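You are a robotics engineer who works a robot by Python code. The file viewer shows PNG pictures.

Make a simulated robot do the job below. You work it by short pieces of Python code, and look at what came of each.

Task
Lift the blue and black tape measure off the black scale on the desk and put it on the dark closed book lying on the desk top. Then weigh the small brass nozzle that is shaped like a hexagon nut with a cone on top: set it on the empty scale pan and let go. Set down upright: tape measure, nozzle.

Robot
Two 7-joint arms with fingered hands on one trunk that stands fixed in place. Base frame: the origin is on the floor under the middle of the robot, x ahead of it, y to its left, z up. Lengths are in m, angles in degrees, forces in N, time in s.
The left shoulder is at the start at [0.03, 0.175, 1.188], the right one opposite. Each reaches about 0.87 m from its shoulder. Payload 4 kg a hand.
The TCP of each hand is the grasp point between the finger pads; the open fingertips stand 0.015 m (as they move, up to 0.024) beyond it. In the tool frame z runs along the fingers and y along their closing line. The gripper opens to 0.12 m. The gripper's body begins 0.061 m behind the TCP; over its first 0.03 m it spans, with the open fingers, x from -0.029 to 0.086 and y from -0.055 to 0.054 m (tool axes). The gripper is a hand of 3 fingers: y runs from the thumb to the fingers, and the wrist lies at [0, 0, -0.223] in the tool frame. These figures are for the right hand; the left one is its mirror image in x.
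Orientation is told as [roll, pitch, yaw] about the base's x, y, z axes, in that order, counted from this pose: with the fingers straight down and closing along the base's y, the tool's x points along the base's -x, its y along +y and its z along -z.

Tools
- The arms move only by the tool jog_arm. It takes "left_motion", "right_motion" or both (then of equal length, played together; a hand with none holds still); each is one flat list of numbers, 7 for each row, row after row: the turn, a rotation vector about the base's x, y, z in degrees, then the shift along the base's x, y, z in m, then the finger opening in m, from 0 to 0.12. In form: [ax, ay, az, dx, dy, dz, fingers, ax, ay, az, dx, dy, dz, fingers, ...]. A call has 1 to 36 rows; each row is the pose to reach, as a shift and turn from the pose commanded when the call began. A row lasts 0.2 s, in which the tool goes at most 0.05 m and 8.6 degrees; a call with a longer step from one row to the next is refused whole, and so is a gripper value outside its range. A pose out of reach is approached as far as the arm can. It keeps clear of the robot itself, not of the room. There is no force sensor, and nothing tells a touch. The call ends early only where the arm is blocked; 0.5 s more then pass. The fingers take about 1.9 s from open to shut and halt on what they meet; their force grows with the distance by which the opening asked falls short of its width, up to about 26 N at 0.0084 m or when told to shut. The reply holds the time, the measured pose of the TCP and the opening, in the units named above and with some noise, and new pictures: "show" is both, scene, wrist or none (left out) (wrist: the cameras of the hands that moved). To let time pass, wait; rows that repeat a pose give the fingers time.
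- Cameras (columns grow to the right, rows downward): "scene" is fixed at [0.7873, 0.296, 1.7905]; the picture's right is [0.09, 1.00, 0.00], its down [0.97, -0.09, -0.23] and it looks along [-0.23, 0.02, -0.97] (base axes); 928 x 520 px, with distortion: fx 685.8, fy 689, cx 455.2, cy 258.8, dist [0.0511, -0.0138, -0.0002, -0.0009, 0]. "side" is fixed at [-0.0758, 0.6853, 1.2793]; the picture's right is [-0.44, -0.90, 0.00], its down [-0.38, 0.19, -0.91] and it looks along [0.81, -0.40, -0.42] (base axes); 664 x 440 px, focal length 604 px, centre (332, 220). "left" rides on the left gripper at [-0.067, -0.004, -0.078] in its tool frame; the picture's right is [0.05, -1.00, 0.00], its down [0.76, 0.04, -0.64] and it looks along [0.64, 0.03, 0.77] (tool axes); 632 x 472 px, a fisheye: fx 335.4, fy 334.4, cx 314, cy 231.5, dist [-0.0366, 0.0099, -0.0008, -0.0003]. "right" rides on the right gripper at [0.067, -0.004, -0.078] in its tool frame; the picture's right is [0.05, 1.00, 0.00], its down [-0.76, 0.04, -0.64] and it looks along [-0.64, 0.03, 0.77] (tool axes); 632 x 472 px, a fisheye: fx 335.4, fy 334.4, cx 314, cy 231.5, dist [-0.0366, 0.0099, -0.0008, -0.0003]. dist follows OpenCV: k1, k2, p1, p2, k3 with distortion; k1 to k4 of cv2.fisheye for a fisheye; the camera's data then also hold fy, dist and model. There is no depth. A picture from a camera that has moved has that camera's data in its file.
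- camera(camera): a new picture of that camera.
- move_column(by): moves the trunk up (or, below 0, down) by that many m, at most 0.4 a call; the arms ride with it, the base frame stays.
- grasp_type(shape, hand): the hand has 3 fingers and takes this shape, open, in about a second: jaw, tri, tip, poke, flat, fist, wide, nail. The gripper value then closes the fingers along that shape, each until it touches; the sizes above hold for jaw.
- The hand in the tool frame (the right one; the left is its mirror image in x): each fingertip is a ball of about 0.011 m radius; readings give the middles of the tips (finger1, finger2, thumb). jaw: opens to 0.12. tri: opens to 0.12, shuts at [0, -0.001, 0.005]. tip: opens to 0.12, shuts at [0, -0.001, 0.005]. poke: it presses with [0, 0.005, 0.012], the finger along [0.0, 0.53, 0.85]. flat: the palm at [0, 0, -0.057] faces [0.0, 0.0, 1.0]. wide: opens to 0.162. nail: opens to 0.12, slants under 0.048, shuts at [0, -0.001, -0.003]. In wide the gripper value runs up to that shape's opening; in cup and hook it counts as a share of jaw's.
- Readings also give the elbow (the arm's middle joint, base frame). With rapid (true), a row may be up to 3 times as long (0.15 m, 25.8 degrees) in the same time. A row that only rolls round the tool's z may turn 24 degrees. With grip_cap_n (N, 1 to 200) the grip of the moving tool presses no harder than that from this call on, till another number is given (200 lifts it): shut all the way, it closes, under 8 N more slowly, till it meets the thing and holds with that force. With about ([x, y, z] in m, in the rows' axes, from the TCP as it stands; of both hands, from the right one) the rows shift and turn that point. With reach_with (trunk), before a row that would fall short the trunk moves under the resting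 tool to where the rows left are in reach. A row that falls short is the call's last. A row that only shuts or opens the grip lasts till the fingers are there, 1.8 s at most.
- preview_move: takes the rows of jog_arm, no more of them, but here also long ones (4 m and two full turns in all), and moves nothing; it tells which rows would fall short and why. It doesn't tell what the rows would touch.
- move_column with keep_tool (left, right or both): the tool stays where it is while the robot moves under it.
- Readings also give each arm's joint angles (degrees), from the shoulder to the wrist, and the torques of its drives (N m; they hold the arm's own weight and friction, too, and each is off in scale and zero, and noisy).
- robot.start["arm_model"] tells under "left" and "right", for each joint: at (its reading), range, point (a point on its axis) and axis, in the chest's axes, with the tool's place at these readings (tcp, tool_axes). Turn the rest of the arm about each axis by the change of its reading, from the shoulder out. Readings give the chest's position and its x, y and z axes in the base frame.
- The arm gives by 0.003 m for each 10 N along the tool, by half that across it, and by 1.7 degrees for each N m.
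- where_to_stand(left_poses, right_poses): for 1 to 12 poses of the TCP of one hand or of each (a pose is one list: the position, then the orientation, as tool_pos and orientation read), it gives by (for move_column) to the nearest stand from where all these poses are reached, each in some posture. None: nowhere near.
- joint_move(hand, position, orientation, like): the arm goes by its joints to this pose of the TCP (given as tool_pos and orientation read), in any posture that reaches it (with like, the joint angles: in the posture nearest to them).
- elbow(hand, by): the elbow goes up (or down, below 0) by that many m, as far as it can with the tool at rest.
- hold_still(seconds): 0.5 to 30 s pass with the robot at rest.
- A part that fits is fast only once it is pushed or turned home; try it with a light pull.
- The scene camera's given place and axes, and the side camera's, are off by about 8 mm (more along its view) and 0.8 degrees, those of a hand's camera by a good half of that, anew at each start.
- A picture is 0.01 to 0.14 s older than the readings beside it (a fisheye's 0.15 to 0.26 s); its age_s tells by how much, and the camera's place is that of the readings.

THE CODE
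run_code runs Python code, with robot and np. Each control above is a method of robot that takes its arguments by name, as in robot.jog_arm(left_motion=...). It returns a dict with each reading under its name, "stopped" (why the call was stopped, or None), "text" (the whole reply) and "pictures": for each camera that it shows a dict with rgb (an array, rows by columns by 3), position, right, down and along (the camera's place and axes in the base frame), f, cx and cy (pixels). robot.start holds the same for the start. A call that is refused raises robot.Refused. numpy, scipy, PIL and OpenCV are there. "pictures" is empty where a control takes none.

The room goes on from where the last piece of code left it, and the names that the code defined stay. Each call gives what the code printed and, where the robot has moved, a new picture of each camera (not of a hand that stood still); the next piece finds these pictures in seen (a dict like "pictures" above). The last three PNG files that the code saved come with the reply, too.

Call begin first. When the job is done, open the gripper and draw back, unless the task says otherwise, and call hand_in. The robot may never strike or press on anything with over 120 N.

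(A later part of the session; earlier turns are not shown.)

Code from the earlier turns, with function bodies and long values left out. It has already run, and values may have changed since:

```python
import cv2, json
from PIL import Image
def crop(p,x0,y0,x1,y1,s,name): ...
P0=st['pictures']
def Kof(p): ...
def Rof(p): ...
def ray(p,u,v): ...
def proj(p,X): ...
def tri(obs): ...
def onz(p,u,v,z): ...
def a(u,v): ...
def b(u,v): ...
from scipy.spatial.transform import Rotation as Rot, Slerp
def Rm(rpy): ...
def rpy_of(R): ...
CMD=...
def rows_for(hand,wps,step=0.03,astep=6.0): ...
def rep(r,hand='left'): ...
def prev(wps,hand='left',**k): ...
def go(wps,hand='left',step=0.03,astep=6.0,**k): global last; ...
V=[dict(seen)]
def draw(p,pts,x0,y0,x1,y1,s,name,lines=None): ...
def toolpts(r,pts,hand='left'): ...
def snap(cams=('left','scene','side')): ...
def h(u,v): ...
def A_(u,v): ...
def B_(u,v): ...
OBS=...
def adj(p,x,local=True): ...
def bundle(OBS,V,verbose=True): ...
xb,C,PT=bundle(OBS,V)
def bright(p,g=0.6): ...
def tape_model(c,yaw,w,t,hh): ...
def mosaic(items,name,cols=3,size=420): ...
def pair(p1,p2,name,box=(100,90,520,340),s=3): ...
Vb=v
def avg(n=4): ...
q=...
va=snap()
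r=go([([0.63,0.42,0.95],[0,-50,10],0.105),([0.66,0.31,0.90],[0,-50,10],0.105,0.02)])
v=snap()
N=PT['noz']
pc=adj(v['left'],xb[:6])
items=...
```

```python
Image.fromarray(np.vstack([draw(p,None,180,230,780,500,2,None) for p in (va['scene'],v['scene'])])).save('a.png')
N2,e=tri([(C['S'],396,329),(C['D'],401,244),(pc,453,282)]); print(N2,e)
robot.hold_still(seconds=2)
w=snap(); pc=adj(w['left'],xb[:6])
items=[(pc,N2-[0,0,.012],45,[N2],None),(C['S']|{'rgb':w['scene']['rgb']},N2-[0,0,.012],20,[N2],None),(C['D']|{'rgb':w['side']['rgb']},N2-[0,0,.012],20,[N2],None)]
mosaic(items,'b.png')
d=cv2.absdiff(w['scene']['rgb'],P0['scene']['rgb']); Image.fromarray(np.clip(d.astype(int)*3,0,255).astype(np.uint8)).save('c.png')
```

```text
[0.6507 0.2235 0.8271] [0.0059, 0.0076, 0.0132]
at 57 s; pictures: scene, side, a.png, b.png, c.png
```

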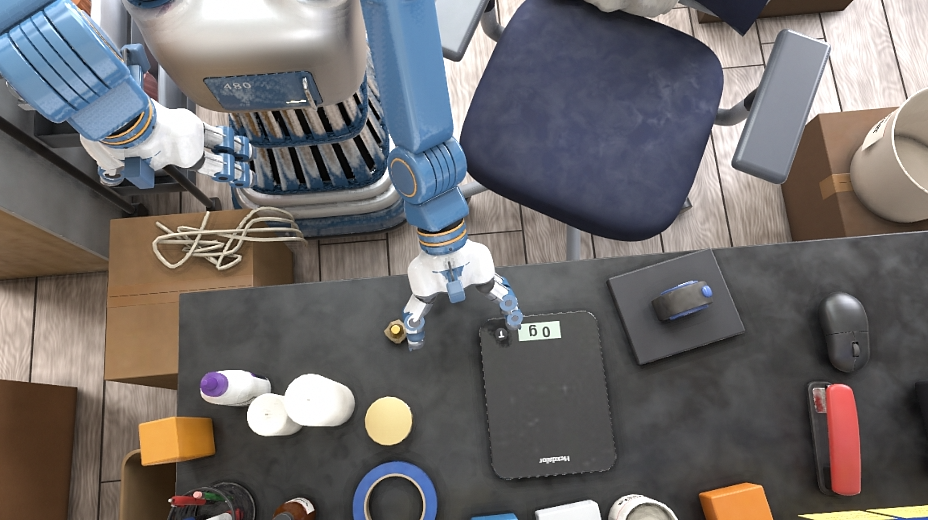

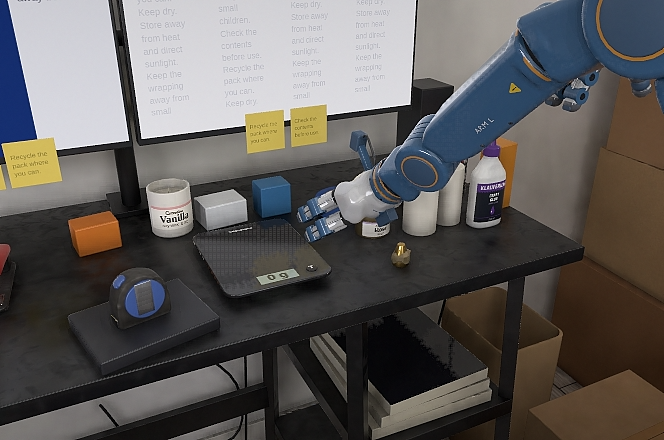

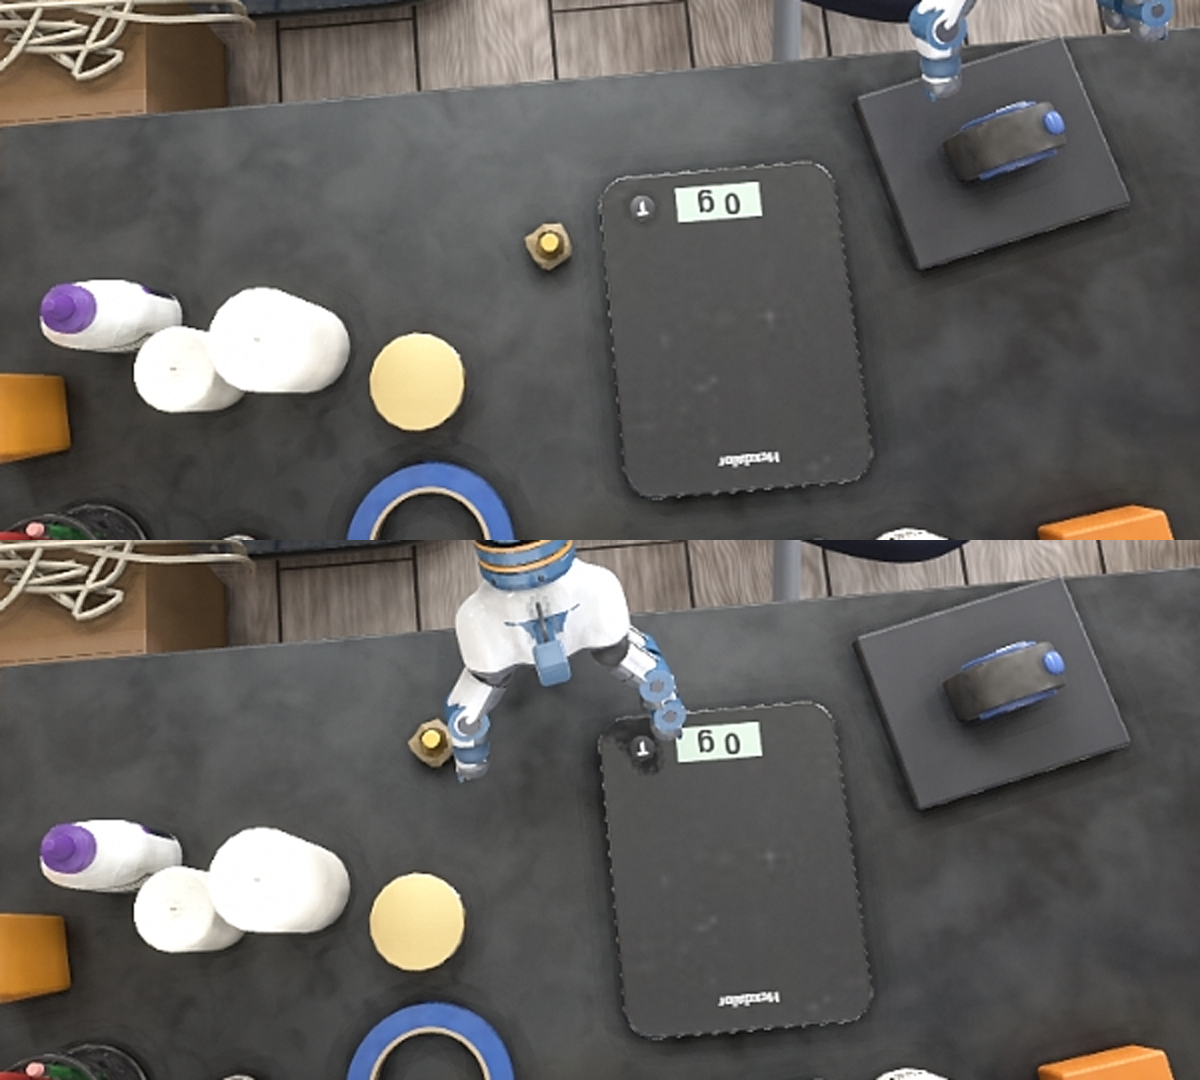

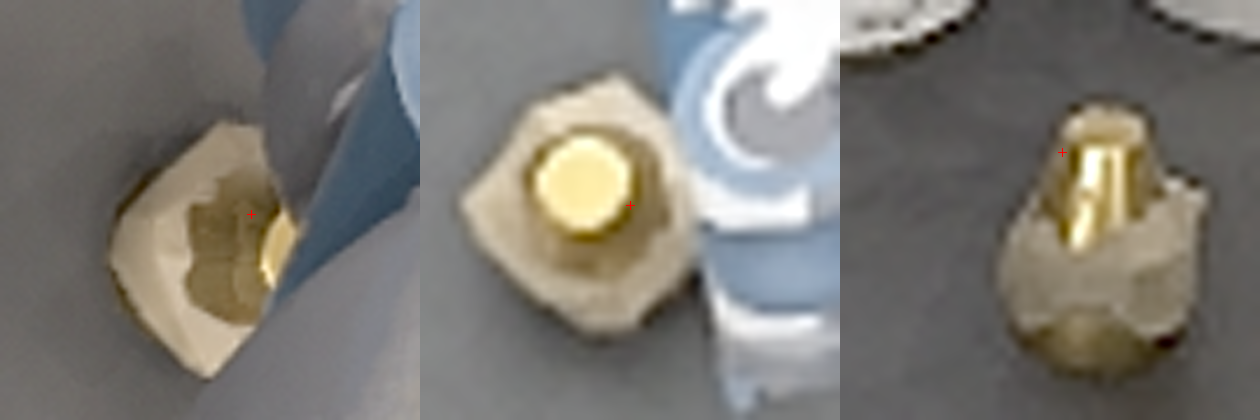

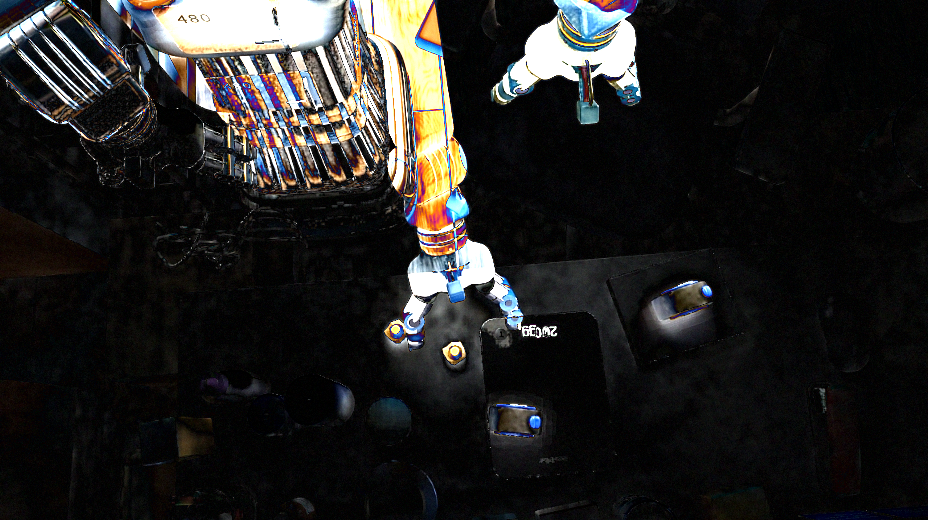

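```python
N2,e=tri([(C['S'],396-4.7+0,329-2.3+0),(C['D'],401+2,244-1.5)]); 
u1=proj(C['S'],[0.6507,0.2235,0.8271])[0]+np.array([582-630,183-205])/10.5
u2=proj(C['D'],[0.6507,0.2235,0.8271])[0]+np.array([1104-1062,122-152])/10.5
N2,e=tri([(C['S'],*u1),(C['D'],*u2)]); print(N2,e)
print('candle',onz(C['S'],325,403,0.80),'tin',onz(C['S'],388,420,0.845))
r=go([([0.63,0.26,0.92],[0,-35,15],0.105)])
ims=[]
for sh in ('tri','tip','nail'):
    q=robot.grasp_type(shape=sh,hand='left'); CMD['left'][2]=0.12
    print(sh,q['left_finger_gap'],q['left_fingertips'])
    q=go([(None,None,0.027)],grip_cap_n=16); q=robot.hold_still(seconds=0.8); print(sh,q['left_finger_gap'],q['left_fingertips'])
    w=snap(); w['r']=q
    tp=toolpts(q,q['left_fingertips'])
    ims.append(np.hstack([draw(bright(adj(w['left'],xb[:6]),.75),tp,100,100,540,420,1.5,None),
       cv2.resize(draw(bright(C['D']|{'rgb':w['side']['rgb']},.75),tp,310,130,450,270,4,None),(480,480))]))
Image.fromarray(np.vstack(ims)).save('a.png')
```

```text
[0.648  0.2177 0.8321] [0.0001, 0.0001]
candle [0.7397 0.1101 0.8   ] tin [0.7712 0.202  0.845 ]
t 57.8 stopped None pos [0.6283, 0.2611, 0.9225] ori [0.1, -34.9, 14.9] gap 0.1047 elbow [0.245, 0.1356, 1.2413] chest z 0.9877
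  q [-37.5, 44.5, -59.3, 93.2, 31.0, 22.9, 74.8] tq [-3.67, -11.8, -3.16, -6.06, 0.04, -0.62, -0.07] tips [[-0.0153, 0.0632, 0.0045], [0.0147, 0.0631, 0.0048], [-0.0007, -0.0651, 0.003]]
tri 0.1191 [[-0.0167, 0.0716, 0.0051], [0.0149, 0.0709, 0.0044], [-0.0003, -0.0725, 0.0031]]
t 61.6 stopped None pos [0.6286, 0.2609, 0.9224] ori [0.2, -34.9, 14.9] gap 0.0271 elbow [0.2449, 0.1335, 1.2397] chest z 0.9877
  q [-37.5, 44.6, -59.2, 93.2, 31.0, 22.9, 74.7] tq [-3.71, -12.38, -3.01, -6.09, 0.11, -0.71, -0.14] tips [[-0.0154, 0.0222, 0.0047], [0.0142, 0.0229, 0.0037], [0.0003, -0.0224, 0.0014]]
tri 0.0264 [[-0.0152, 0.025, 0.005], [0.0152, 0.0246, 0.0051], [-0.0002, -0.0249, 0.0035]]
tip 0.1172 [[-0.0149, 0.0668, 0.0064], [0.0151, 0.0648, 0.0076], [0.0003, -0.0666, 0.0052]]
t 66.5 stopped None pos [0.6286, 0.2609, 0.9224] ori [0.2, -34.9, 14.9] gap 0.0274 elbow [0.2449, 0.1335, 1.2397] chest z 0.9877
  q [-37.5, 44.6, -59.2, 93.2, 31.0, 22.9, 74.7] tq [-3.8, -12.5, -2.91, -5.84, 0.08, -0.69, -0.1] tips [[-0.0157, 0.0246, 0.005], [0.0148, 0.0244, 0.0052], [0.0004, -0.0242, 0.0034]]
tip 0.0268 [[-0.0157, 0.0246, 0.005], [0.0148, 0.0244, 0.0052], [0.0, -0.0267, 0.0039]]
nail 0.1174 [[-0.0149, 0.0656, 0.0053], [0.0154, 0.0667, 0.0062], [-0.0005, -0.0678, 0.0046]]
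t 71.0 stopped None pos [0.6286, 0.2609, 0.9224] ori [0.2, -34.9, 14.9] gap 0.0271 elbow [0.2449, 0.1335, 1.2397] chest z 0.9877
  q [-37.5, 44.6, -59.2, 93.2, 31.0, 22.9, 74.7] tq [-3.85, -12.47, -2.93, -5.91, 0.09, -0.7, -0.13] tips [[-0.0146, 0.0223, -0.0053], [0.0152, 0.0218, -0.0056], [0.0005, -0.023, -0.0072]]
nail 0.0271 [[-0.0145, 0.023, -0.0036], [0.0152, 0.0235, -0.0037], [-0.0004, -0.0247, -0.0049]]
at 72 s; pictures: scene, left, side, a.png
```

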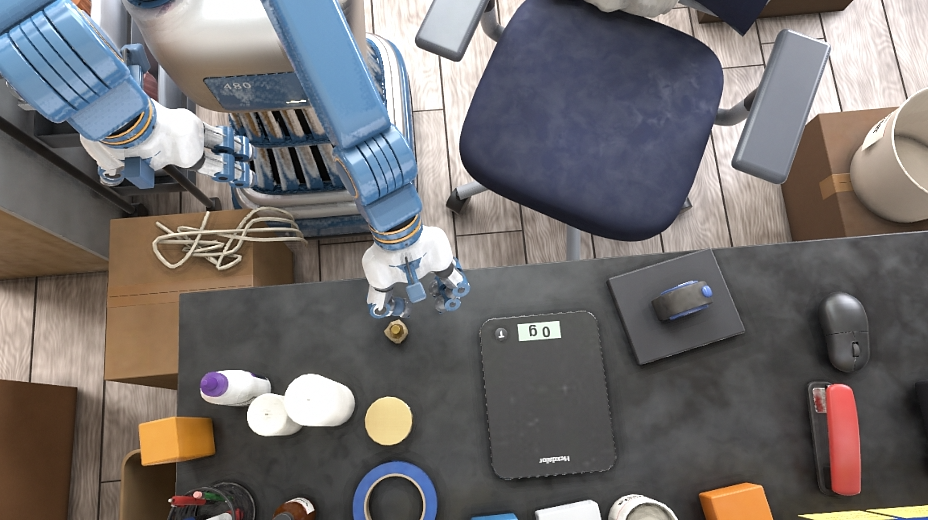

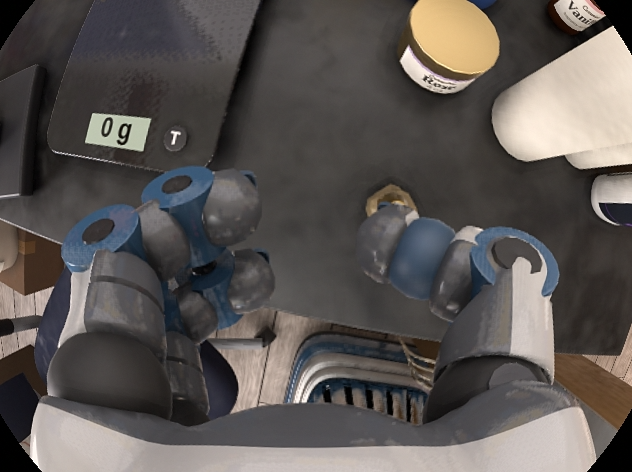

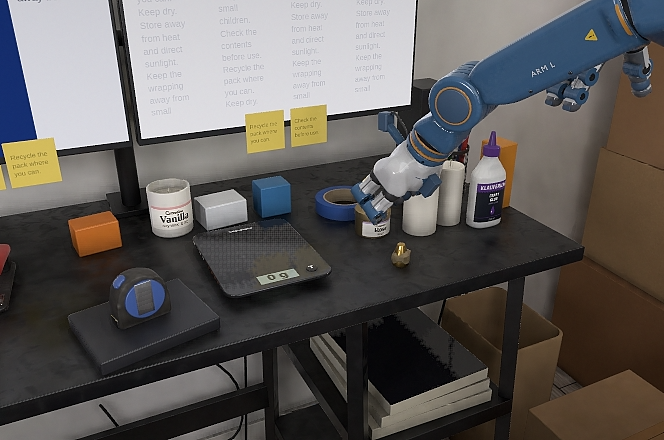

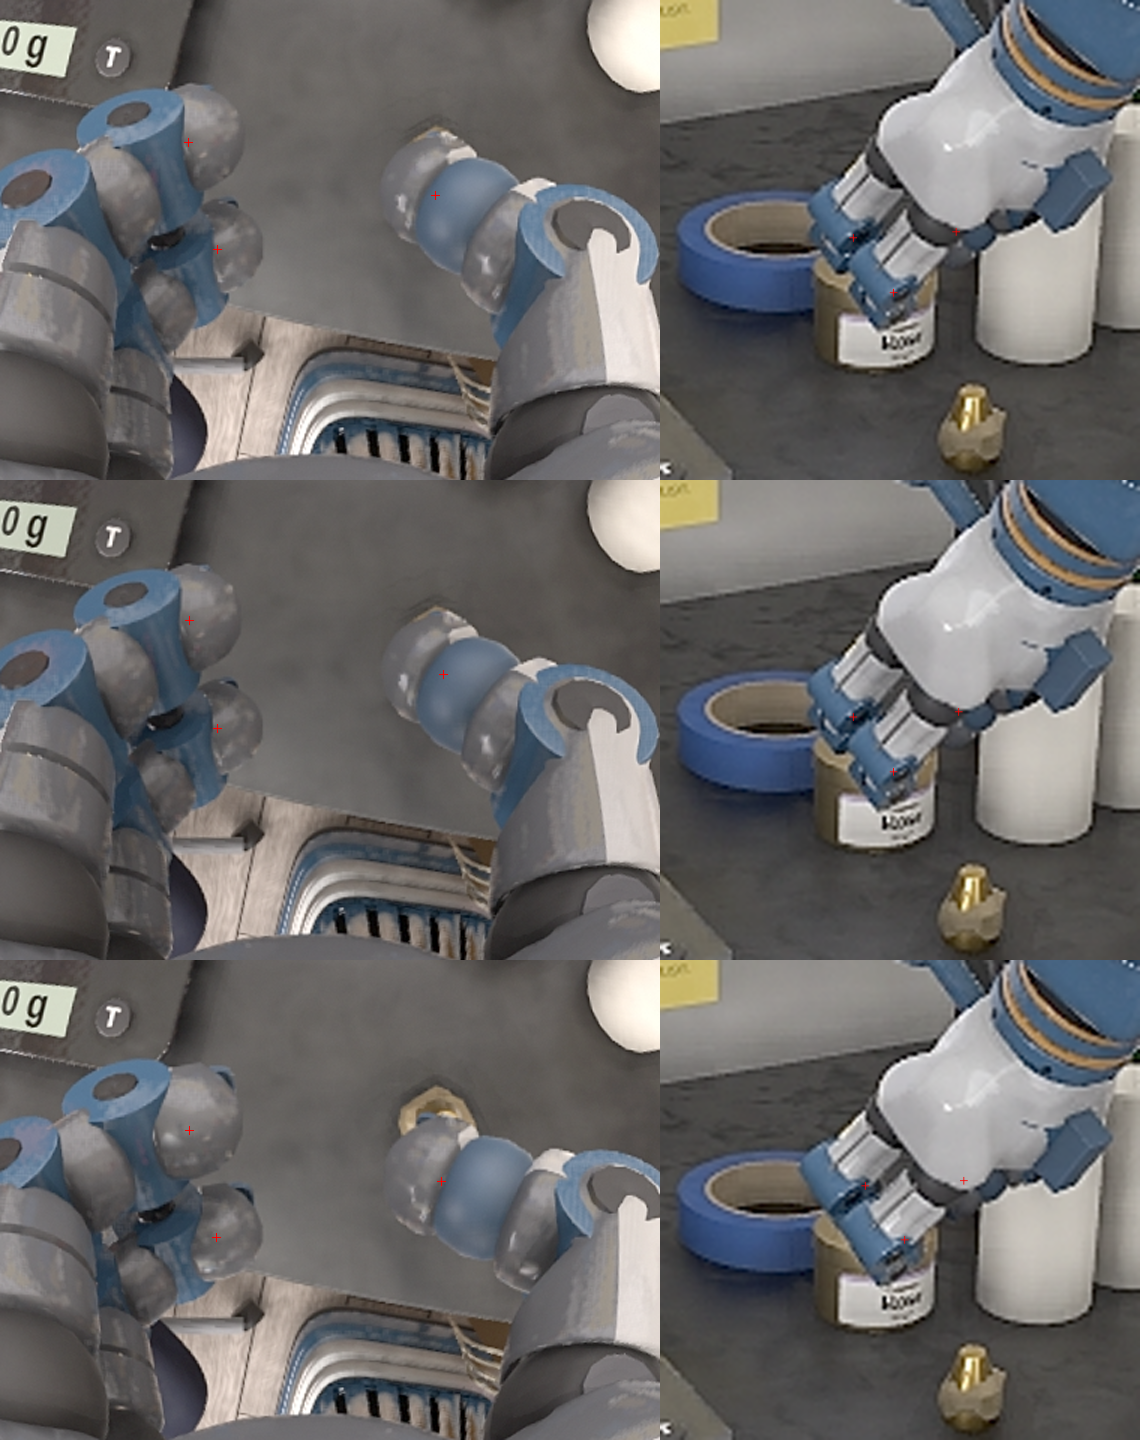

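```python
q=robot.grasp_type(shape='tri',hand='left'); CMD['left'][2]=0.12
NV=[]
for p,o in [([0.645,0.225,0.90],[0,-35,10]),([0.615,0.22,0.875],[0,-20,10]),([0.61,0.225,0.875],[0,-55,10]),([0.625,0.26,0.89],[20,-40,-10])]:
    r=go([(p,o,0.09,0.02)]); w=snap(); w['r']=r; NV.append(w)
items=[(adj(w['left'],xb[:6]),N2-[0,0,.014],50,[N2],None) for w in NV]+[(C['S']|{'rgb':w['scene']['rgb']},N2-[0,0,.012],20,[N2],None),(C['D']|{'rgb':w['side']['rgb']},N2-[0,0,.016],18,[N2],None)]
mosaic(items,'a.png')
```

```text
t 74.3 stopped None pos [0.6449, 0.2258, 0.9011] ori [0.3, -34.8, 9.9] gap 0.0991 elbow [0.2574, 0.1319, 1.2312] chest z 0.9877
  q [-35.4, 46.9, -53.9, 91.2, 31.7, 21.3, 72.3] tq [-3.67, -14.17, -2.65, -5.54, 0.13, -0.71, -0.14] tips [[-0.015, 0.06, 0.0045], [0.0153, 0.0586, 0.0048], [-0.0008, -0.0609, 0.0038]]
t 76.0 stopped None pos [0.6148, 0.2217, 0.8764] ori [0.2, -19.9, 10.0] gap 0.0894 elbow [0.2739, 0.1253, 1.2158] chest z 0.9877
  q [-33.9, 50.5, -56.0, 85.5, 28.8, 39.5, 76.3] tq [-3.91, -13.77, -3.06, -5.98, 0.08, -0.37, -0.09] tips [[-0.0151, 0.0563, 0.005], [0.0151, 0.0565, 0.005], [-0.0004, -0.057, 0.0035]]
t 78.1 stopped None pos [0.6092, 0.2269, 0.8763] ori [0.1, -55.2, 10.3] gap 0.0893 elbow [0.2429, 0.2115, 1.2451] chest z 0.9877
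  q [-18.4, 34.4, -24.8, 116.2, 22.9, -26.5, 68.5] tq [-3.04, -13.38, 0.89, -5.03, -0.19, -1.02, -0.09] tips [[-0.0151, 0.0563, 0.005], [0.0151, 0.0565, 0.005], [-0.0004, -0.057, 0.0035]]
t 80.0 stopped None pos [0.6247, 0.2612, 0.8919] ori [20.1, -40.1, -10.4] gap 0.0893 elbow [0.2457, 0.139, 1.2409] chest z 0.9877
  q [-36.2, 43.7, -52.8, 103.3, 34.4, 1.6, 52.0] tq [-3.85, -11.89, -2.44, -5.27, 0.09, -0.97, -0.04] tips [[-0.0151, 0.0563, 0.005], [0.0151, 0.0565, 0.005], [-0.0004, -0.057, 0.0035]]
at 81 s; pictures: scene, left, side, a.png
```

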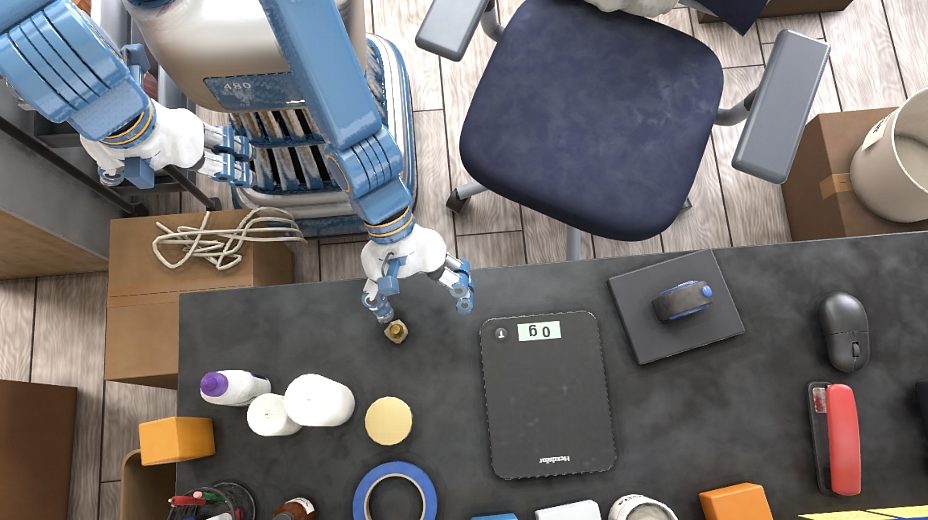

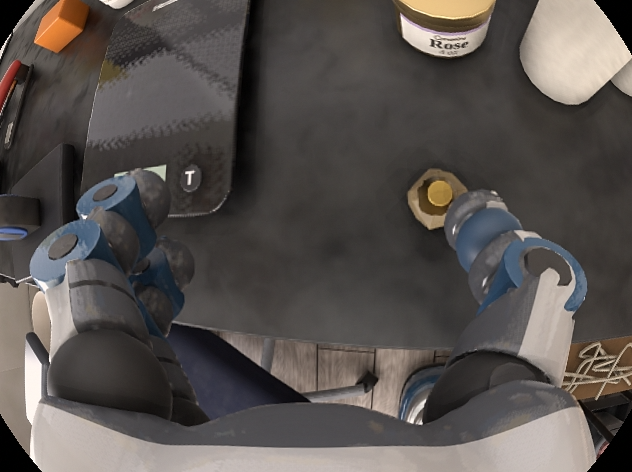

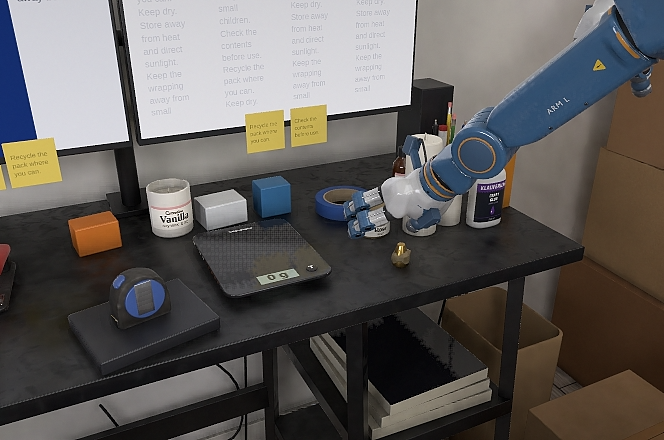

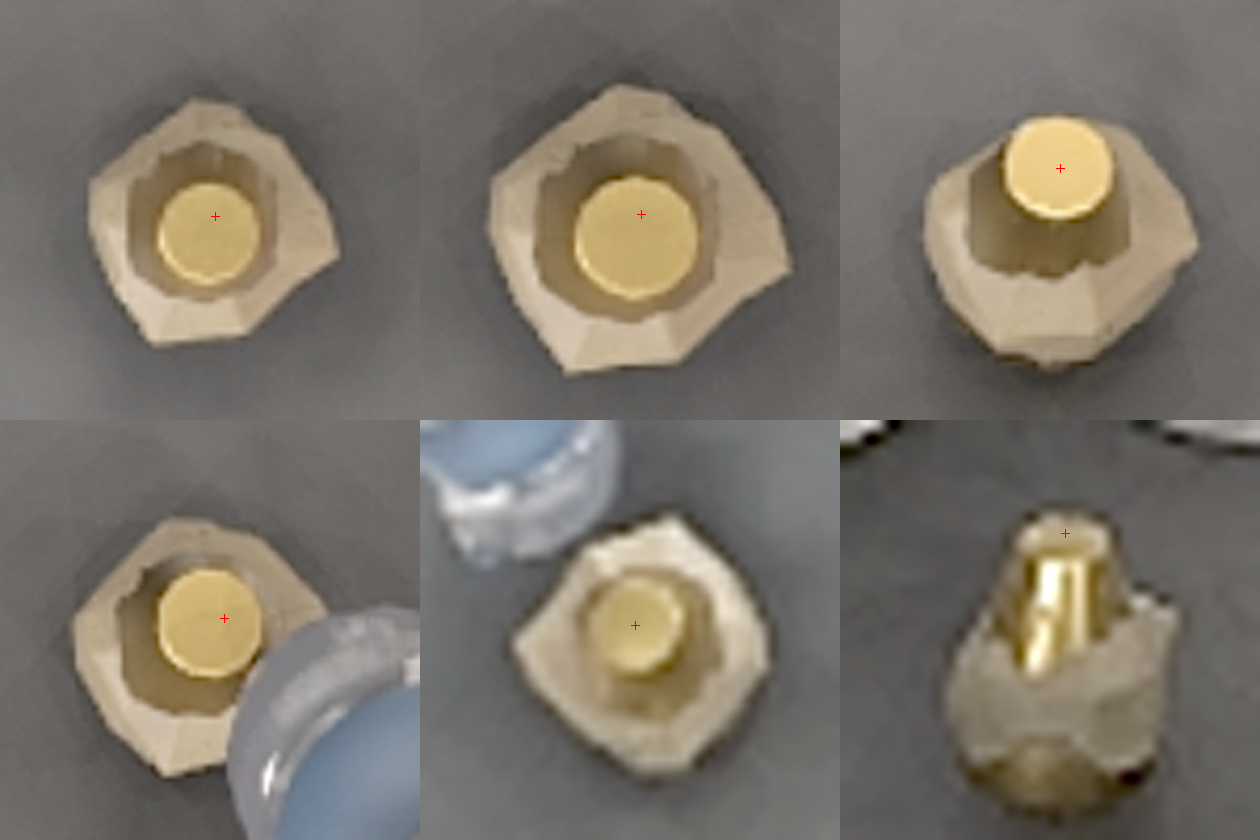

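```python
NC=[adj(w['left'],xb[:6]) for w in NV]
def m2p(i,x,y):
    u,v_=proj(NC[i],N2-[0,0,.014])[0]; x0=int(u-50);y0=int(v_-50)
    return (NC[i],x0+(x+.5)/4.2-.5,y0+(y+.5)/4.2-.5)
F={'top':{0:(209,233),1:(216,236),2:(219,168),3:(210,202)},
'A':{0:(340,256),1:(371,269),2:(359,243)},
'B':{0:(243,337),1:(261,362),2:(256,336)},
'C':{0:(154,346),1:(147,374),2:(156,348),3:(166,357)},
'D':{0:(91,183),1:(72,183),2:(90,197),3:(75,205)},
'E':{0:(195,99),1:(199,86),3:(168,99)},
'G':{0:(283,141),1:(297,127),2:(295,131),3:(262,121)}}
NP={}
for k,o in F.items():
    X,e=tri([m2p(i,*uv) for i,uv in o.items()]); NP[k]=X; print(k,X,(X-NP['top']).round(4),e)
for lean in (15,20,25,30,35):
    for d in (0.70,0.71,0.72,0.73,0.74,0.75,0.76):
        ya=18.3; p=[0.03+d*np.cos(np.radians(ya)),0.175+d*np.sin(np.radians(ya)),0.84]
        t=robot.where_to_stand(left_poses=[p+[0,-lean,ya]])['text']
        if 'None' in t: break
        print(lean,d,np.round(p,3),t)
```

```text
top [0.6463 0.2185 0.8364] [0. 0. 0.] [0.0002, 0.0005, 0.0007, 0.0014]
A [0.6446 0.2006 0.8231] [-0.0017 -0.0179 -0.0133] [0.0002, 0.0002, 0.0003]
B [0.6325 0.2111 0.8208] [-0.0138 -0.0074 -0.0156] [0.0004, 0.0004, 0.0]
C [0.6299 0.223  0.8202] [-0.0164  0.0045 -0.0162] [0.0003, 0.0005, 0.0006, 0.0014]
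D [0.6496 0.234  0.8146] [ 0.0033  0.0155 -0.0218] [0.0001, 0.0006, 0.0008, 0.0012]
E [0.6621 0.222  0.8189] [ 0.0158  0.0035 -0.0175] [0.0003, 0.001, 0.001]
G [0.6587 0.2102 0.8216] [ 0.0124 -0.0083 -0.0148] [0.0004, 0.0003, 0.0012, 0.0013]
25 0.7 [0.695 0.395 0.84 ] by: 0.0
30 0.7 [0.695 0.395 0.84 ] by: 0.0
30 0.71 [0.704 0.398 0.84 ] by: 0.0
30 0.72 [0.714 0.401 0.84 ] by: 0.0
35 0.7 [0.695 0.395 0.84 ] by: 0.0
35 0.71 [0.704 0.398 0.84 ] by: 0.0
35 0.72 [0.714 0.401 0.84 ] by: 0.0
35 0.73 [0.723 0.404 0.84 ] by: 0.0
at 81 s; pictures: scene, side
```

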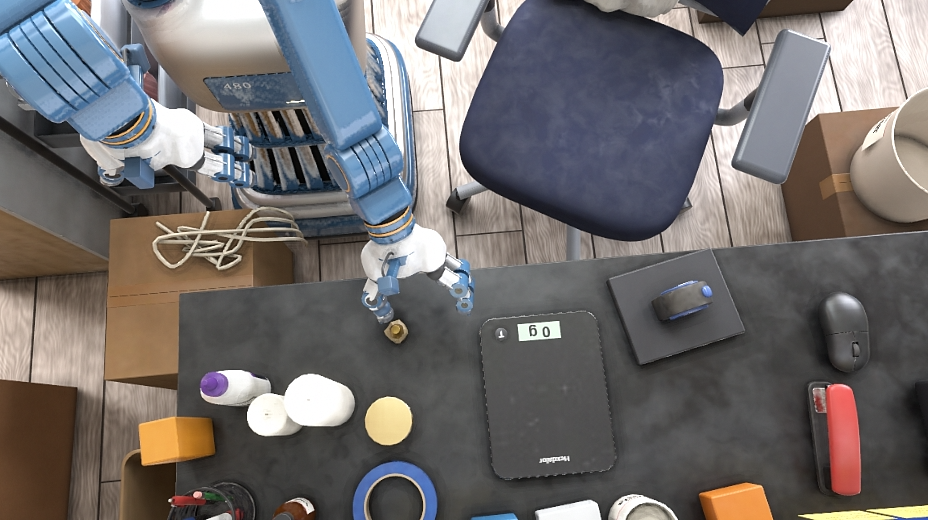

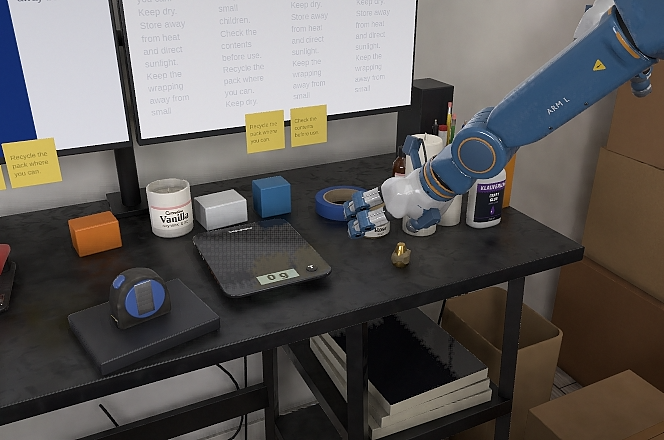

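```python
import io,contextlib
def prev_long(pos,rpy):
    p0,Rs,g=CMD['left']
    row=list(Rot.from_matrix(Rm(rpy)@Rs.T).as_rotvec(degrees=True))+list(np.array(pos)-p0)+[g]
    return robot.preview_move(left_motion=[float(x) for x in row])['text']
for lean in (15,20,25,30):
    ya=18.3; d=0.78; p=[0.03+d*np.cos(np.radians(ya)),0.175+d*np.sin(np.radians(ya)),0.84]
    print(lean,prev_long(p,[0,-lean,ya])[:330])
for lean,d in [(20,0.70),(20,0.71),(25,0.71),(25,0.72),(25,0.73),(30,0.73),(30,0.74),(30,0.75)]:
    p=[0.03+d*np.cos(np.radians(ya)),0.175+d*np.sin(np.radians(ya)),0.84]
    print(lean,d,prev_long(p,[0,-lean,ya])[:130].replace('\n',' | '))
# views for more features
ims=[]
for w in NV:
    pc=adj(w['left'],xb[:6]); ims.append(draw(bright(pc,.75),[PT[k] for k in ('disp1','disp2','disp3','disp4','T')],0,0,316,236,2,None))
Image.fromarray(np.vstack([np.hstack(ims[:2]),np.hstack(ims[2:])])).save('a.png')
```

```text
15 left hand would fall short: row 1 (row 1: the arm is stretched; short by 0.063 m and 10.0 degrees; no clear posture reaches the last pose from here; with reach_with the robot looks for a place from which the rows are in reach)
left fingertips at the last pose, as now bent (base frame): [[0.768, 0.478, 0.84], [0.74, 0.47, 0.832],
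20 left hand would fall short: row 1 (row 1: the arm is stretched; short by 0.052 m and 7.0 degrees; no clear posture reaches the last pose from here; with reach_with the robot looks for a place from which the rows are in reach)
left fingertips at the last pose, as now bent (base frame): [[0.768, 0.478, 0.841], [0.741, 0.47, 0.831]
25 left hand would fall short: row 1 (row 1: the arm is stretched; short by 0.04 m and 5.0 degrees; no clear posture reaches the last pose from here; it does with the tool turned by [9.0, -28.0, 0.0] degrees about the base axes; with reach_with the robot looks for a place from which the rows are in reach)
left fingertips at the las
30 left hand would fall short: row 1 (row 1: the arm is stretched; short by 0.024 m and 3.0 degrees; no clear posture reaches the last pose from here; it does with the tool turned by [9.0, -28.0, 0.0] degrees about the base axes; with reach_with the robot looks for a place from which the rows are in reach)
left fingertips at the la
20 0.7 every row is in reach | left fingertips at the last pose, as now bent (base frame): [[0.692, 0.453, 0.841], [0.665, 0.445, 0.831], [
20 0.71 every row is in reach | left fingertips at the last pose, as now bent (base frame): [[0.702, 0.456, 0.841], [0.675, 0.448, 0.831], [
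25 0.71 every row is in reach | left fingertips at the last pose, as now bent (base frame): [[0.701, 0.456, 0.843], [0.675, 0.448, 0.83], [0
25 0.72 every row is in reach | left fingertips at the last pose, as now bent (base frame): [[0.711, 0.459, 0.843], [0.685, 0.451, 0.83], [0
25 0.73 every row is in reach | left fingertips at the last pose, as now bent (base frame): [[0.72, 0.462, 0.843], [0.694, 0.455, 0.83], [0.
30 0.73 every row is in reach | left fingertips at the last pose, as now bent (base frame): [[0.72, 0.462, 0.844], [0.695, 0.455, 0.829], [0
30 0.74 every row is in reach | left fingertips at the last pose, as now bent (base frame): [[0.73, 0.465, 0.844], [0.705, 0.458, 0.829], [0
30 0.75 every row is in reach | left fingertips at the last pose, as now bent (base frame): [[0.739, 0.468, 0.844], [0.714, 0.461, 0.829], [
at 81 s; pictures: scene, side, a.png
```

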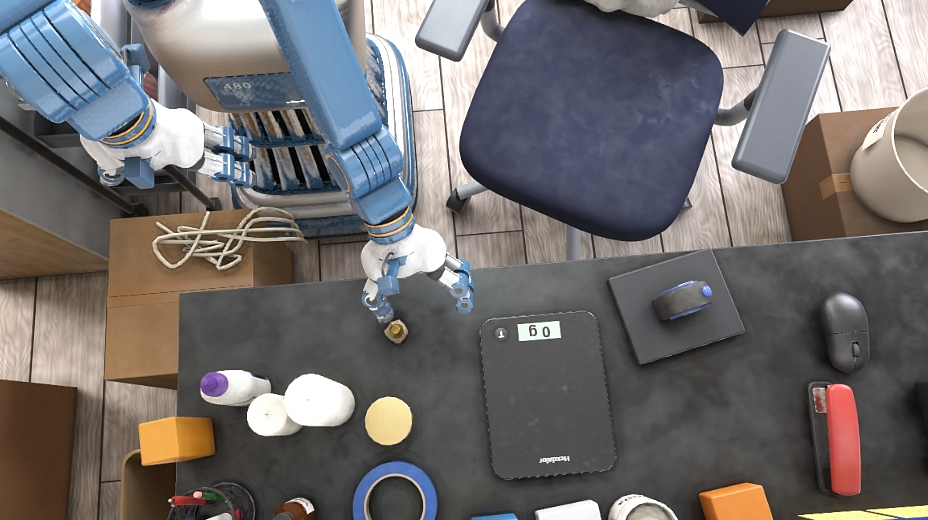

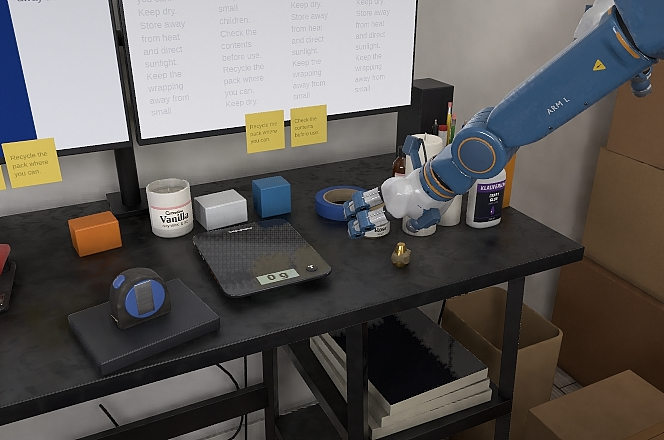

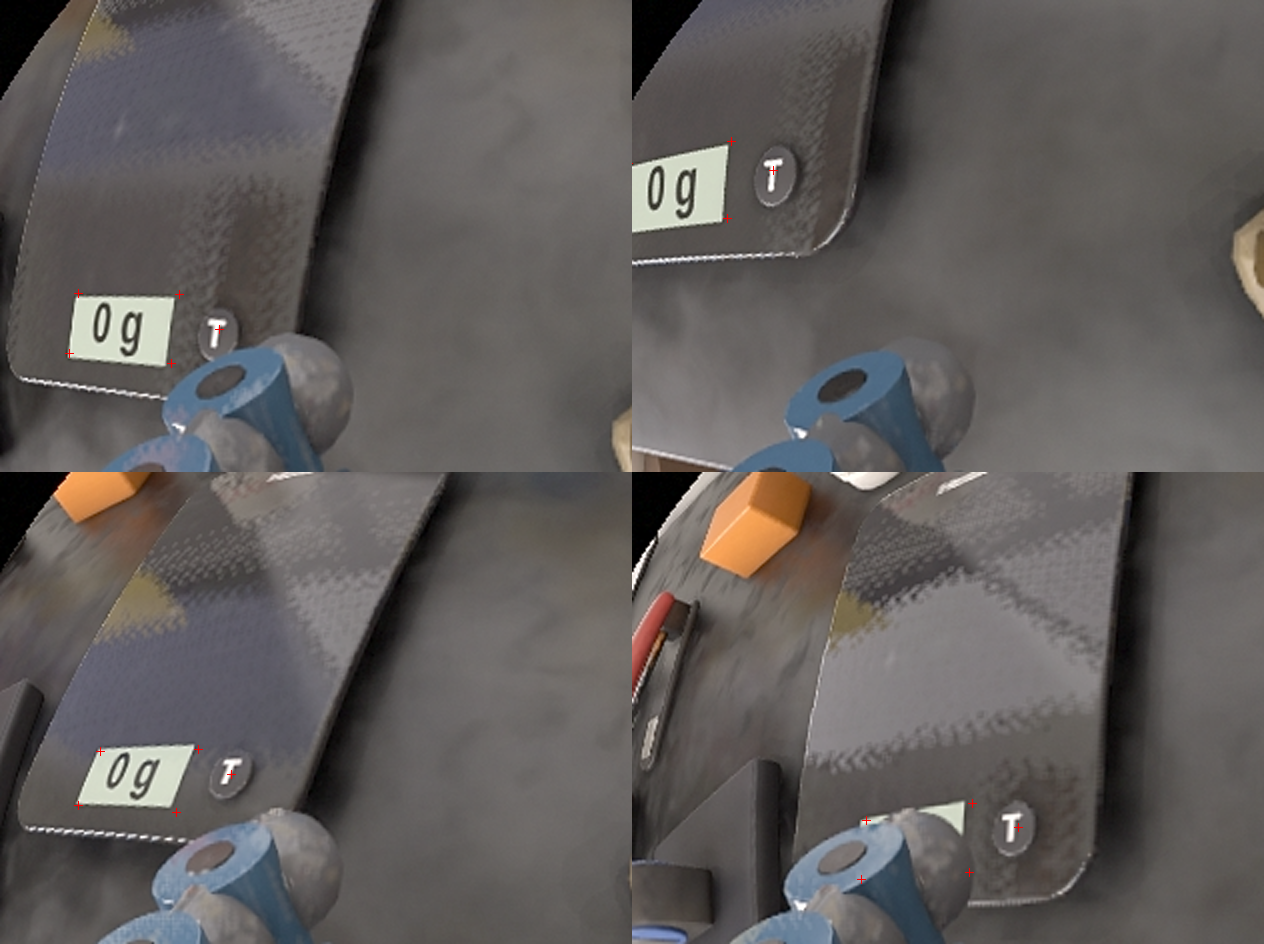

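```python
V2=V[:6]+NV   # indices 6..9 are NV
O2={k:dict(o) for k,o in OBS.items()}
def add(n,i,uv): O2.setdefault(n,{})[i]=uv
for n,i,uv in [('disp1',4,(667,791)),('disp3',4,(491,757)),('disp4',4,(657,730)),('T',4,(731,746)),('noz',4,(909,638)),('blue_b1',4,(615,230)),('blue_b2',4,(726,210)),('white_b1',4,(410,290)),('white_b2',4,(556,241)),('logo',4,(502,347)),('btn',4,(566,363)),
  ('blue_b1',5,(606,210)),('blue_b2',5,(764,185)),('white_b1',5,(319,299)),('white_b2',5,(523,226)),('logo',5,(431,386)),
  ('disp1',6,(166,366)),('disp2',6,(68,358)),('disp3',6,(77,295)),('disp4',6,(175,297)),('T',6,(216,333)),
  ('disp1',7,(723-632,221)),('disp4',7,(728-632,145)),('T',7,(773-632,174)),
  ('disp1',8,(173,808-472)),('disp2',8,(78,803-472)),('disp3',8,(98,748-472)),('disp4',8,(195,744-472)),('T',8,(229,772-472)),
  ('disp4',9,(965-632,801-472)),('T',9,(1012-632,828-472))]: add(n,i,h(*uv))
for k,o in F.items():
    if k in('top','A','C'):
        for i,uv in o.items(): add('n'+k,6+i,m2p(i,*uv)[1:])
add('ntop','S',tuple(u1)); add('ntop','D',tuple(u2))
xb2,C2,PT2=bundle(O2,V2)
```

```text
hand [-0.0014  0.0002 -0.0022] [-0.76 -0.33  0.01] sd [0.0014 0.0012 0.0013]
scene [-0.0023 -0.0026 -0.0059] [-0.33  0.26  0.41] sd [0.0048 0.0055 0.0033]
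side [-0.0007 -0.0004  0.0021] [ 0.39  0.57 -0.14] sd [0.0034 0.0037 0.0034]
disp1 [0.652  0.3914 0.8184] [0.0014 0.0015 0.0014] {0: 1.4, 2: 0.8, 3: 1.0, 'S': 0.3, 'D': 0.3, 4: 1.1, 6: 0.5, 7: 0.3, 8: 0.2}
disp2 [0.6521 0.4515 0.8196] [0.0015 0.0015 0.0015] {0: 0.4, 1: 0.9, 2: 0.5, 3: 0.4, 'S': 0.2, 'D': 0.6, 6: 0.9, 8: 0.5}
disp3 [0.6763 0.451  0.82  ] [0.0015 0.0015 0.0015] {0: 1.2, 1: 0.4, 2: 0.2, 3: 0.4, 'S': 0.1, 'D': 0.2, 4: 0.3, 6: 0.5, 8: 0.6}
disp4 [0.6759 0.3906 0.8201] [0.0014 0.0014 0.0015] {0: 0.1, 2: 0.3, 3: 0.9, 'S': 0.3, 'D': 1.7, 4: 0.4, 6: 0.3, 7: 0.3, 8: 0.5, 9: 0.3}
T [0.6643 0.3665 0.8219] [0.0014 0.0014 0.0014] {0: 0.6, 2: 0.2, 3: 0.5, 'S': 0.3, 'D': 0.2, 4: 0.4, 6: 0.1, 7: 0.6, 8: 0.3, 9: 0.5}
noz [0.6843 0.2982 0.8356] [0.0013 0.0014 0.0016] {0: 0.6, 1: 0.5, 2: 0.7, 3: 0.1, 'S': 0.4, 'D': 0.1, 4: 0.3}
book1 [0.5983 0.53   0.8194] [0.0016 0.0016 0.0019] {0: 0.9, 1: 0.3, 'S': 0.3, 'D': 0.3}
book4 [0.7225 0.5563 0.82  ] [0.0017 0.0016 0.0019] {0: 2.2, 1: 0.4, 3: 0.6, 'S': 0.9, 'D': 0.5}
book3 [0.6881 0.7103 0.8222] [0.0019 0.002  0.0021] {0: 2.5, 1: 1.0, 3: 0.4, 'S': 0.6, 'D': 0.7}
book2 [0.5642 0.6835 0.8202] [0.002  0.0019 0.0019] {3: 0.5, 'S': 0.6, 'D': 0.1}
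btn [0.7882 0.3939 0.8825] [0.0014 0.0014 0.0016] {0: 0.8, 1: 0.2, 2: 0.2, 3: 0.7, 'S': 0.1, 'D': 0.2, 4: 0.2}
logo [0.8401 0.4217 0.8192] [0.0016 0.0015 0.0019] {0: 1.0, 1: 0.3, 2: 0.4, 'S': 0.5, 'D': 0.4, 4: 0.4, 5: 0.1}
blue_b1 [0.9064 0.3599 0.8024] [0.0022 0.0015 0.0025] {1: 0.5, 2: 0.7, 3: 0.5, 4: 0.1, 5: 0.1}
blue_b2 [0.9057 0.3022 0.8045] [0.0021 0.0016 0.0025] {1: 0.1, 2: 0.2, 3: 0.4, 4: 0.3, 5: 0.8}
white_b1 [0.8966 0.4665 0.804 ] [0.002  0.0016 0.002 ] {1: 0.2, 2: 0.5, 'D': 0.6, 4: 0.4, 5: 0.2}
white_b2 [0.9057 0.3894 0.8036] [0.002  0.0015 0.0022] {1: 0.2, 2: 0.0, 3: 0.4, 'D': 0.4, 4: 0.6, 5: 0.2}
orange_b1 [0.8877 0.6802 0.8073] [0.0034 0.0021 0.0029] {1: 0.2, 'D': 0.3}
orange_b2 [0.8999 0.6134 0.8048] [0.0025 0.0019 0.0024] {1: 0.2, 2: 0.1, 'D': 0.1}
ntop [0.6468 0.2176 0.8353] [0.0013 0.0013 0.0015] {6: 0.1, 7: 0.0, 8: 0.2, 9: 0.1, 'S': 0.3, 'D': 0.3}
nA [0.6455 0.1996 0.8215] [0.0013 0.0014 0.0018] {6: 0.1, 7: 0.1, 8: 0.1}
nC [0.6301 0.2222 0.8188] [0.0013 0.0014 0.0017] {6: 0.1, 7: 0.2, 8: 0.1, 9: 0.4}
at 81 s; pictures: none, as the robot has not moved
```

```python
xb=xb2; C=C2; PT=PT2
def Rg(yaw,lean,off=18):
    ax=np.radians(yaw+90+off)
    return Rot.from_rotvec(-np.radians(lean)*np.array([np.cos(ax),np.sin(ax),0])).as_matrix()@Rm([0,0,yaw])
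Rn=Rg(-80,18); on=rpy_of(Rn); print(on)
tips=np.array([[-0.015,0.0233,0.005],[0.015,0.0233,0.005],[0,-0.0233,0.0035]])
rel=tips@Rn.T; print(rel.round(4))
# centre of the circle through the three ball centres (in plan)
P_=rel[:,:2]; A2=2*(P_[1:]-P_[0]); cc=np.linalg.solve(A2,(P_[1:]**2).sum(1)-(P_[0]**2).sum()); print('centre',cc,'radius',np.linalg.norm(P_[0]-cc))
NA=np.array([0.6466,0.2177]); DESK=0.803
TG=np.r_[NA-cc,DESK+0.012-rel[:,2].min()]; print(TG)
prev([([0.61,0.25,0.92],None,0.06),([0.61,0.25,0.92],on,0.06),(TG+[0,0,0.045],None,0.06),(TG,None,0.06)])
r=go([([0.61,0.25,0.92],None,0.06),([0.61,0.25,0.92],on,0.06),(TG+[0,0,0.045],None,0.055,0.015)])
w=snap(); w['r']=r
poly=[[PT['ntop']+(NP[k]-NP['top']) for k in 'ABCDEGA']]
tp=toolpts(r,r['left_fingertips']); 
draw(bright(adj(w['left'],xb[:6]),.75),list(tp)+[PT['ntop']],0,0,632,472,2,'a.png',poly)
```

```text
[  5.73360741 -17.09114627 -80.86225973]
[[ 0.0258 -0.0112  0.0019]
 [ 0.0212  0.0171 -0.0069]
 [-0.0223 -0.0053 -0.0056]]
centre [ 0.00271514 -0.00035127] radius 0.025475631713108637
[0.64388486 0.21805127 0.82193872]
21 every row is in reach
left fingertips at the last pose, as now bent (base frame): [[0.7, 0.214, 0.828], [0.697, 0.242, 0.819], [0.588, 0.207, 0.815]]
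t 85.2 stopped None pos [0.6433, 0.2183, 0.8688] ori [5.7, -17.0, -80.8] gap 0.0548 elbow [0.3141, 0.2282, 1.1536] chest z 0.988
  q [-4.1, 52.7, -23.3, 56.8, 17.4, 64.7, -6.8] tq [-5.46, -19.01, 0.31, -6.01, 0.42, -0.18, -0.12] tips [[-0.0139, 0.0371, 0.0048], [0.0146, 0.0393, 0.0044], [-0.0001, -0.0389, 0.003]]
at 86 s; pictures: scene, left, side, a.png
```

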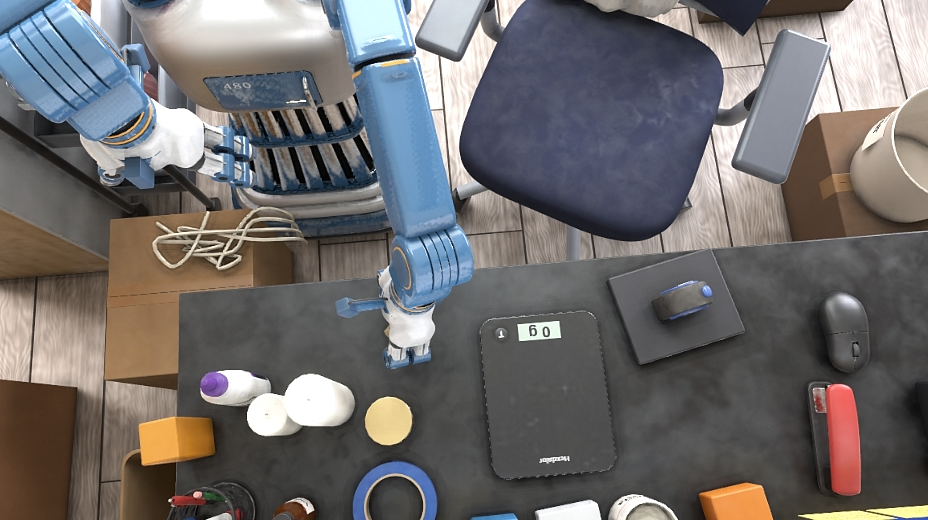

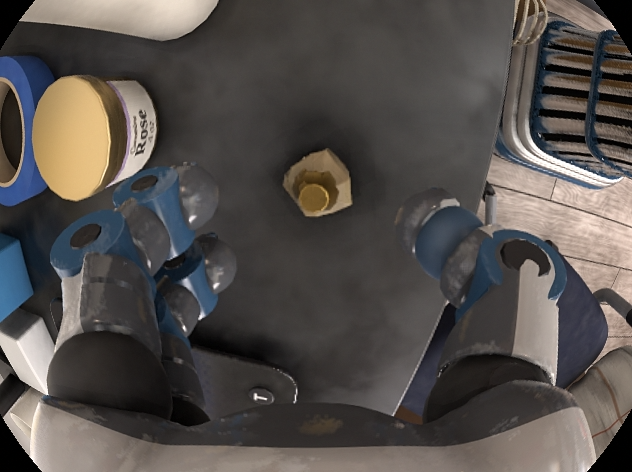

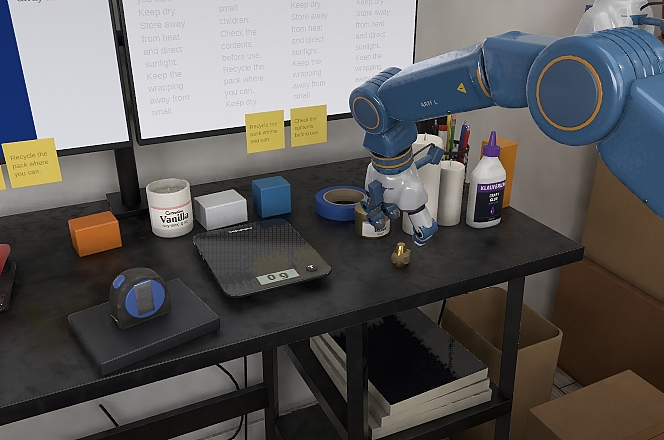

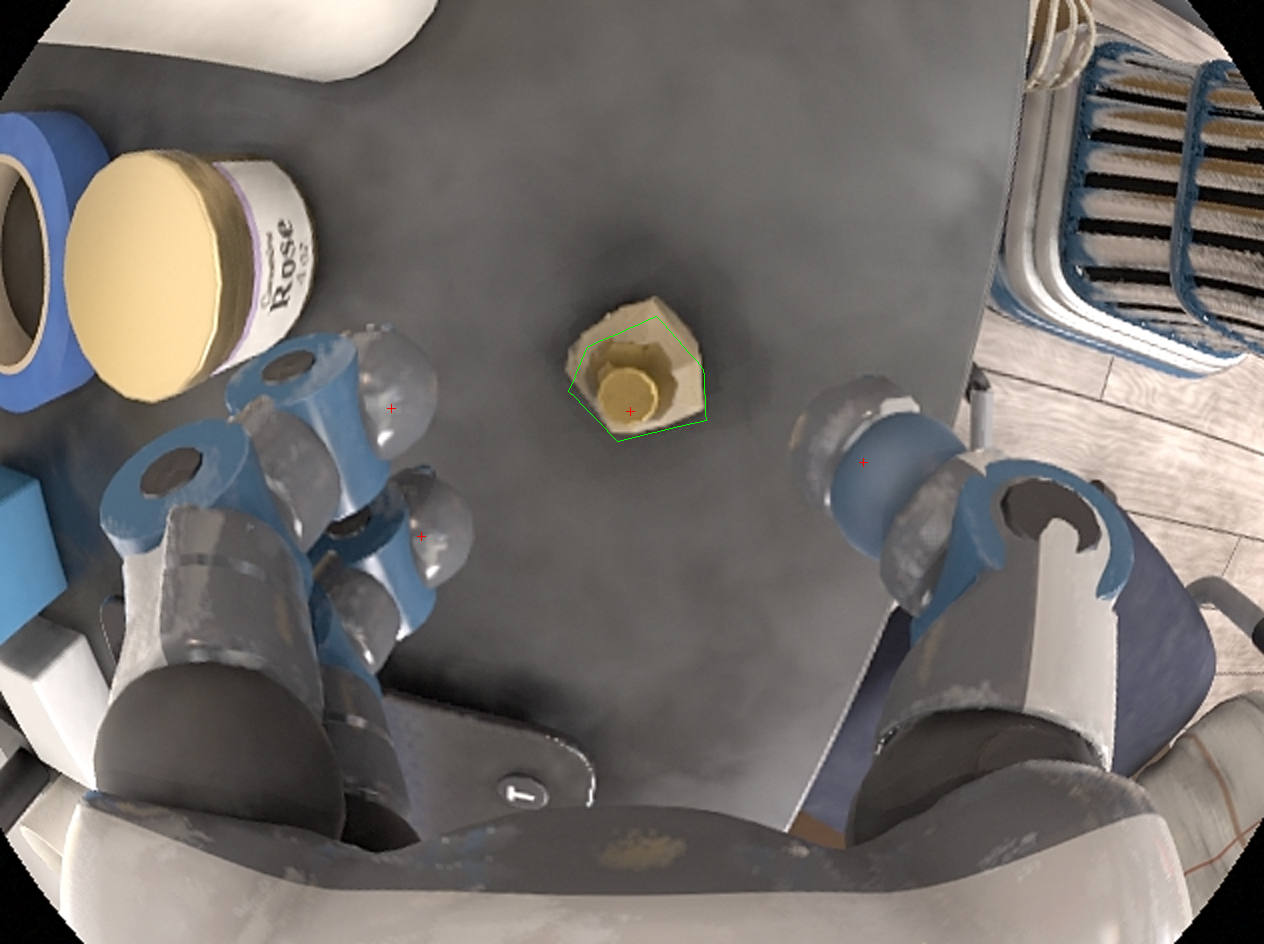

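```python
V2.append(w); i=len(V2)-1
add('ntop',i,h(628,396)); add('nA',i,h(654,297)); add('nC',i,h(705,408)); add('T',i,h(522,793))
xb3,C3,PT3=bundle(O2,V2,verbose=False)
print(xb3[:3].round(4),np.degrees(xb3[3:6]).round(2)); print({k:PT3[k].round(4) for k in ('ntop','nA','nC','T','disp4','blue_b1','white_b1')})
print('view resid',xb3[18+6*i:24+6*i].round(4))
draw(bright(C3[i],.75),list(tp)+[PT3['ntop']],130,110,500,330,3.4,'a.png',[[PT3['ntop']+(NP[k]-NP['top']) for k in 'ABCDEGA']])
```

```text
[ 0.      0.001  -0.0015] [-0.69 -0.37  0.03]
{'ntop': array([0.646 , 0.2159, 0.8343]), 'nA': array([0.6446, 0.1977, 0.8194]), 'nC': array([0.6292, 0.2206, 0.8185]), 'T': array([0.6634, 0.365 , 0.8209]), 'disp4': array([0.675 , 0.3891, 0.8191]), 'blue_b1': array([0.9055, 0.3584, 0.8011]), 'white_b1': array([0.8956, 0.465 , 0.8027])}
view resid [ 0.      0.0003  0.0001  0.0005 -0.0001  0.0004]
at 86 s; pictures: a.png
```

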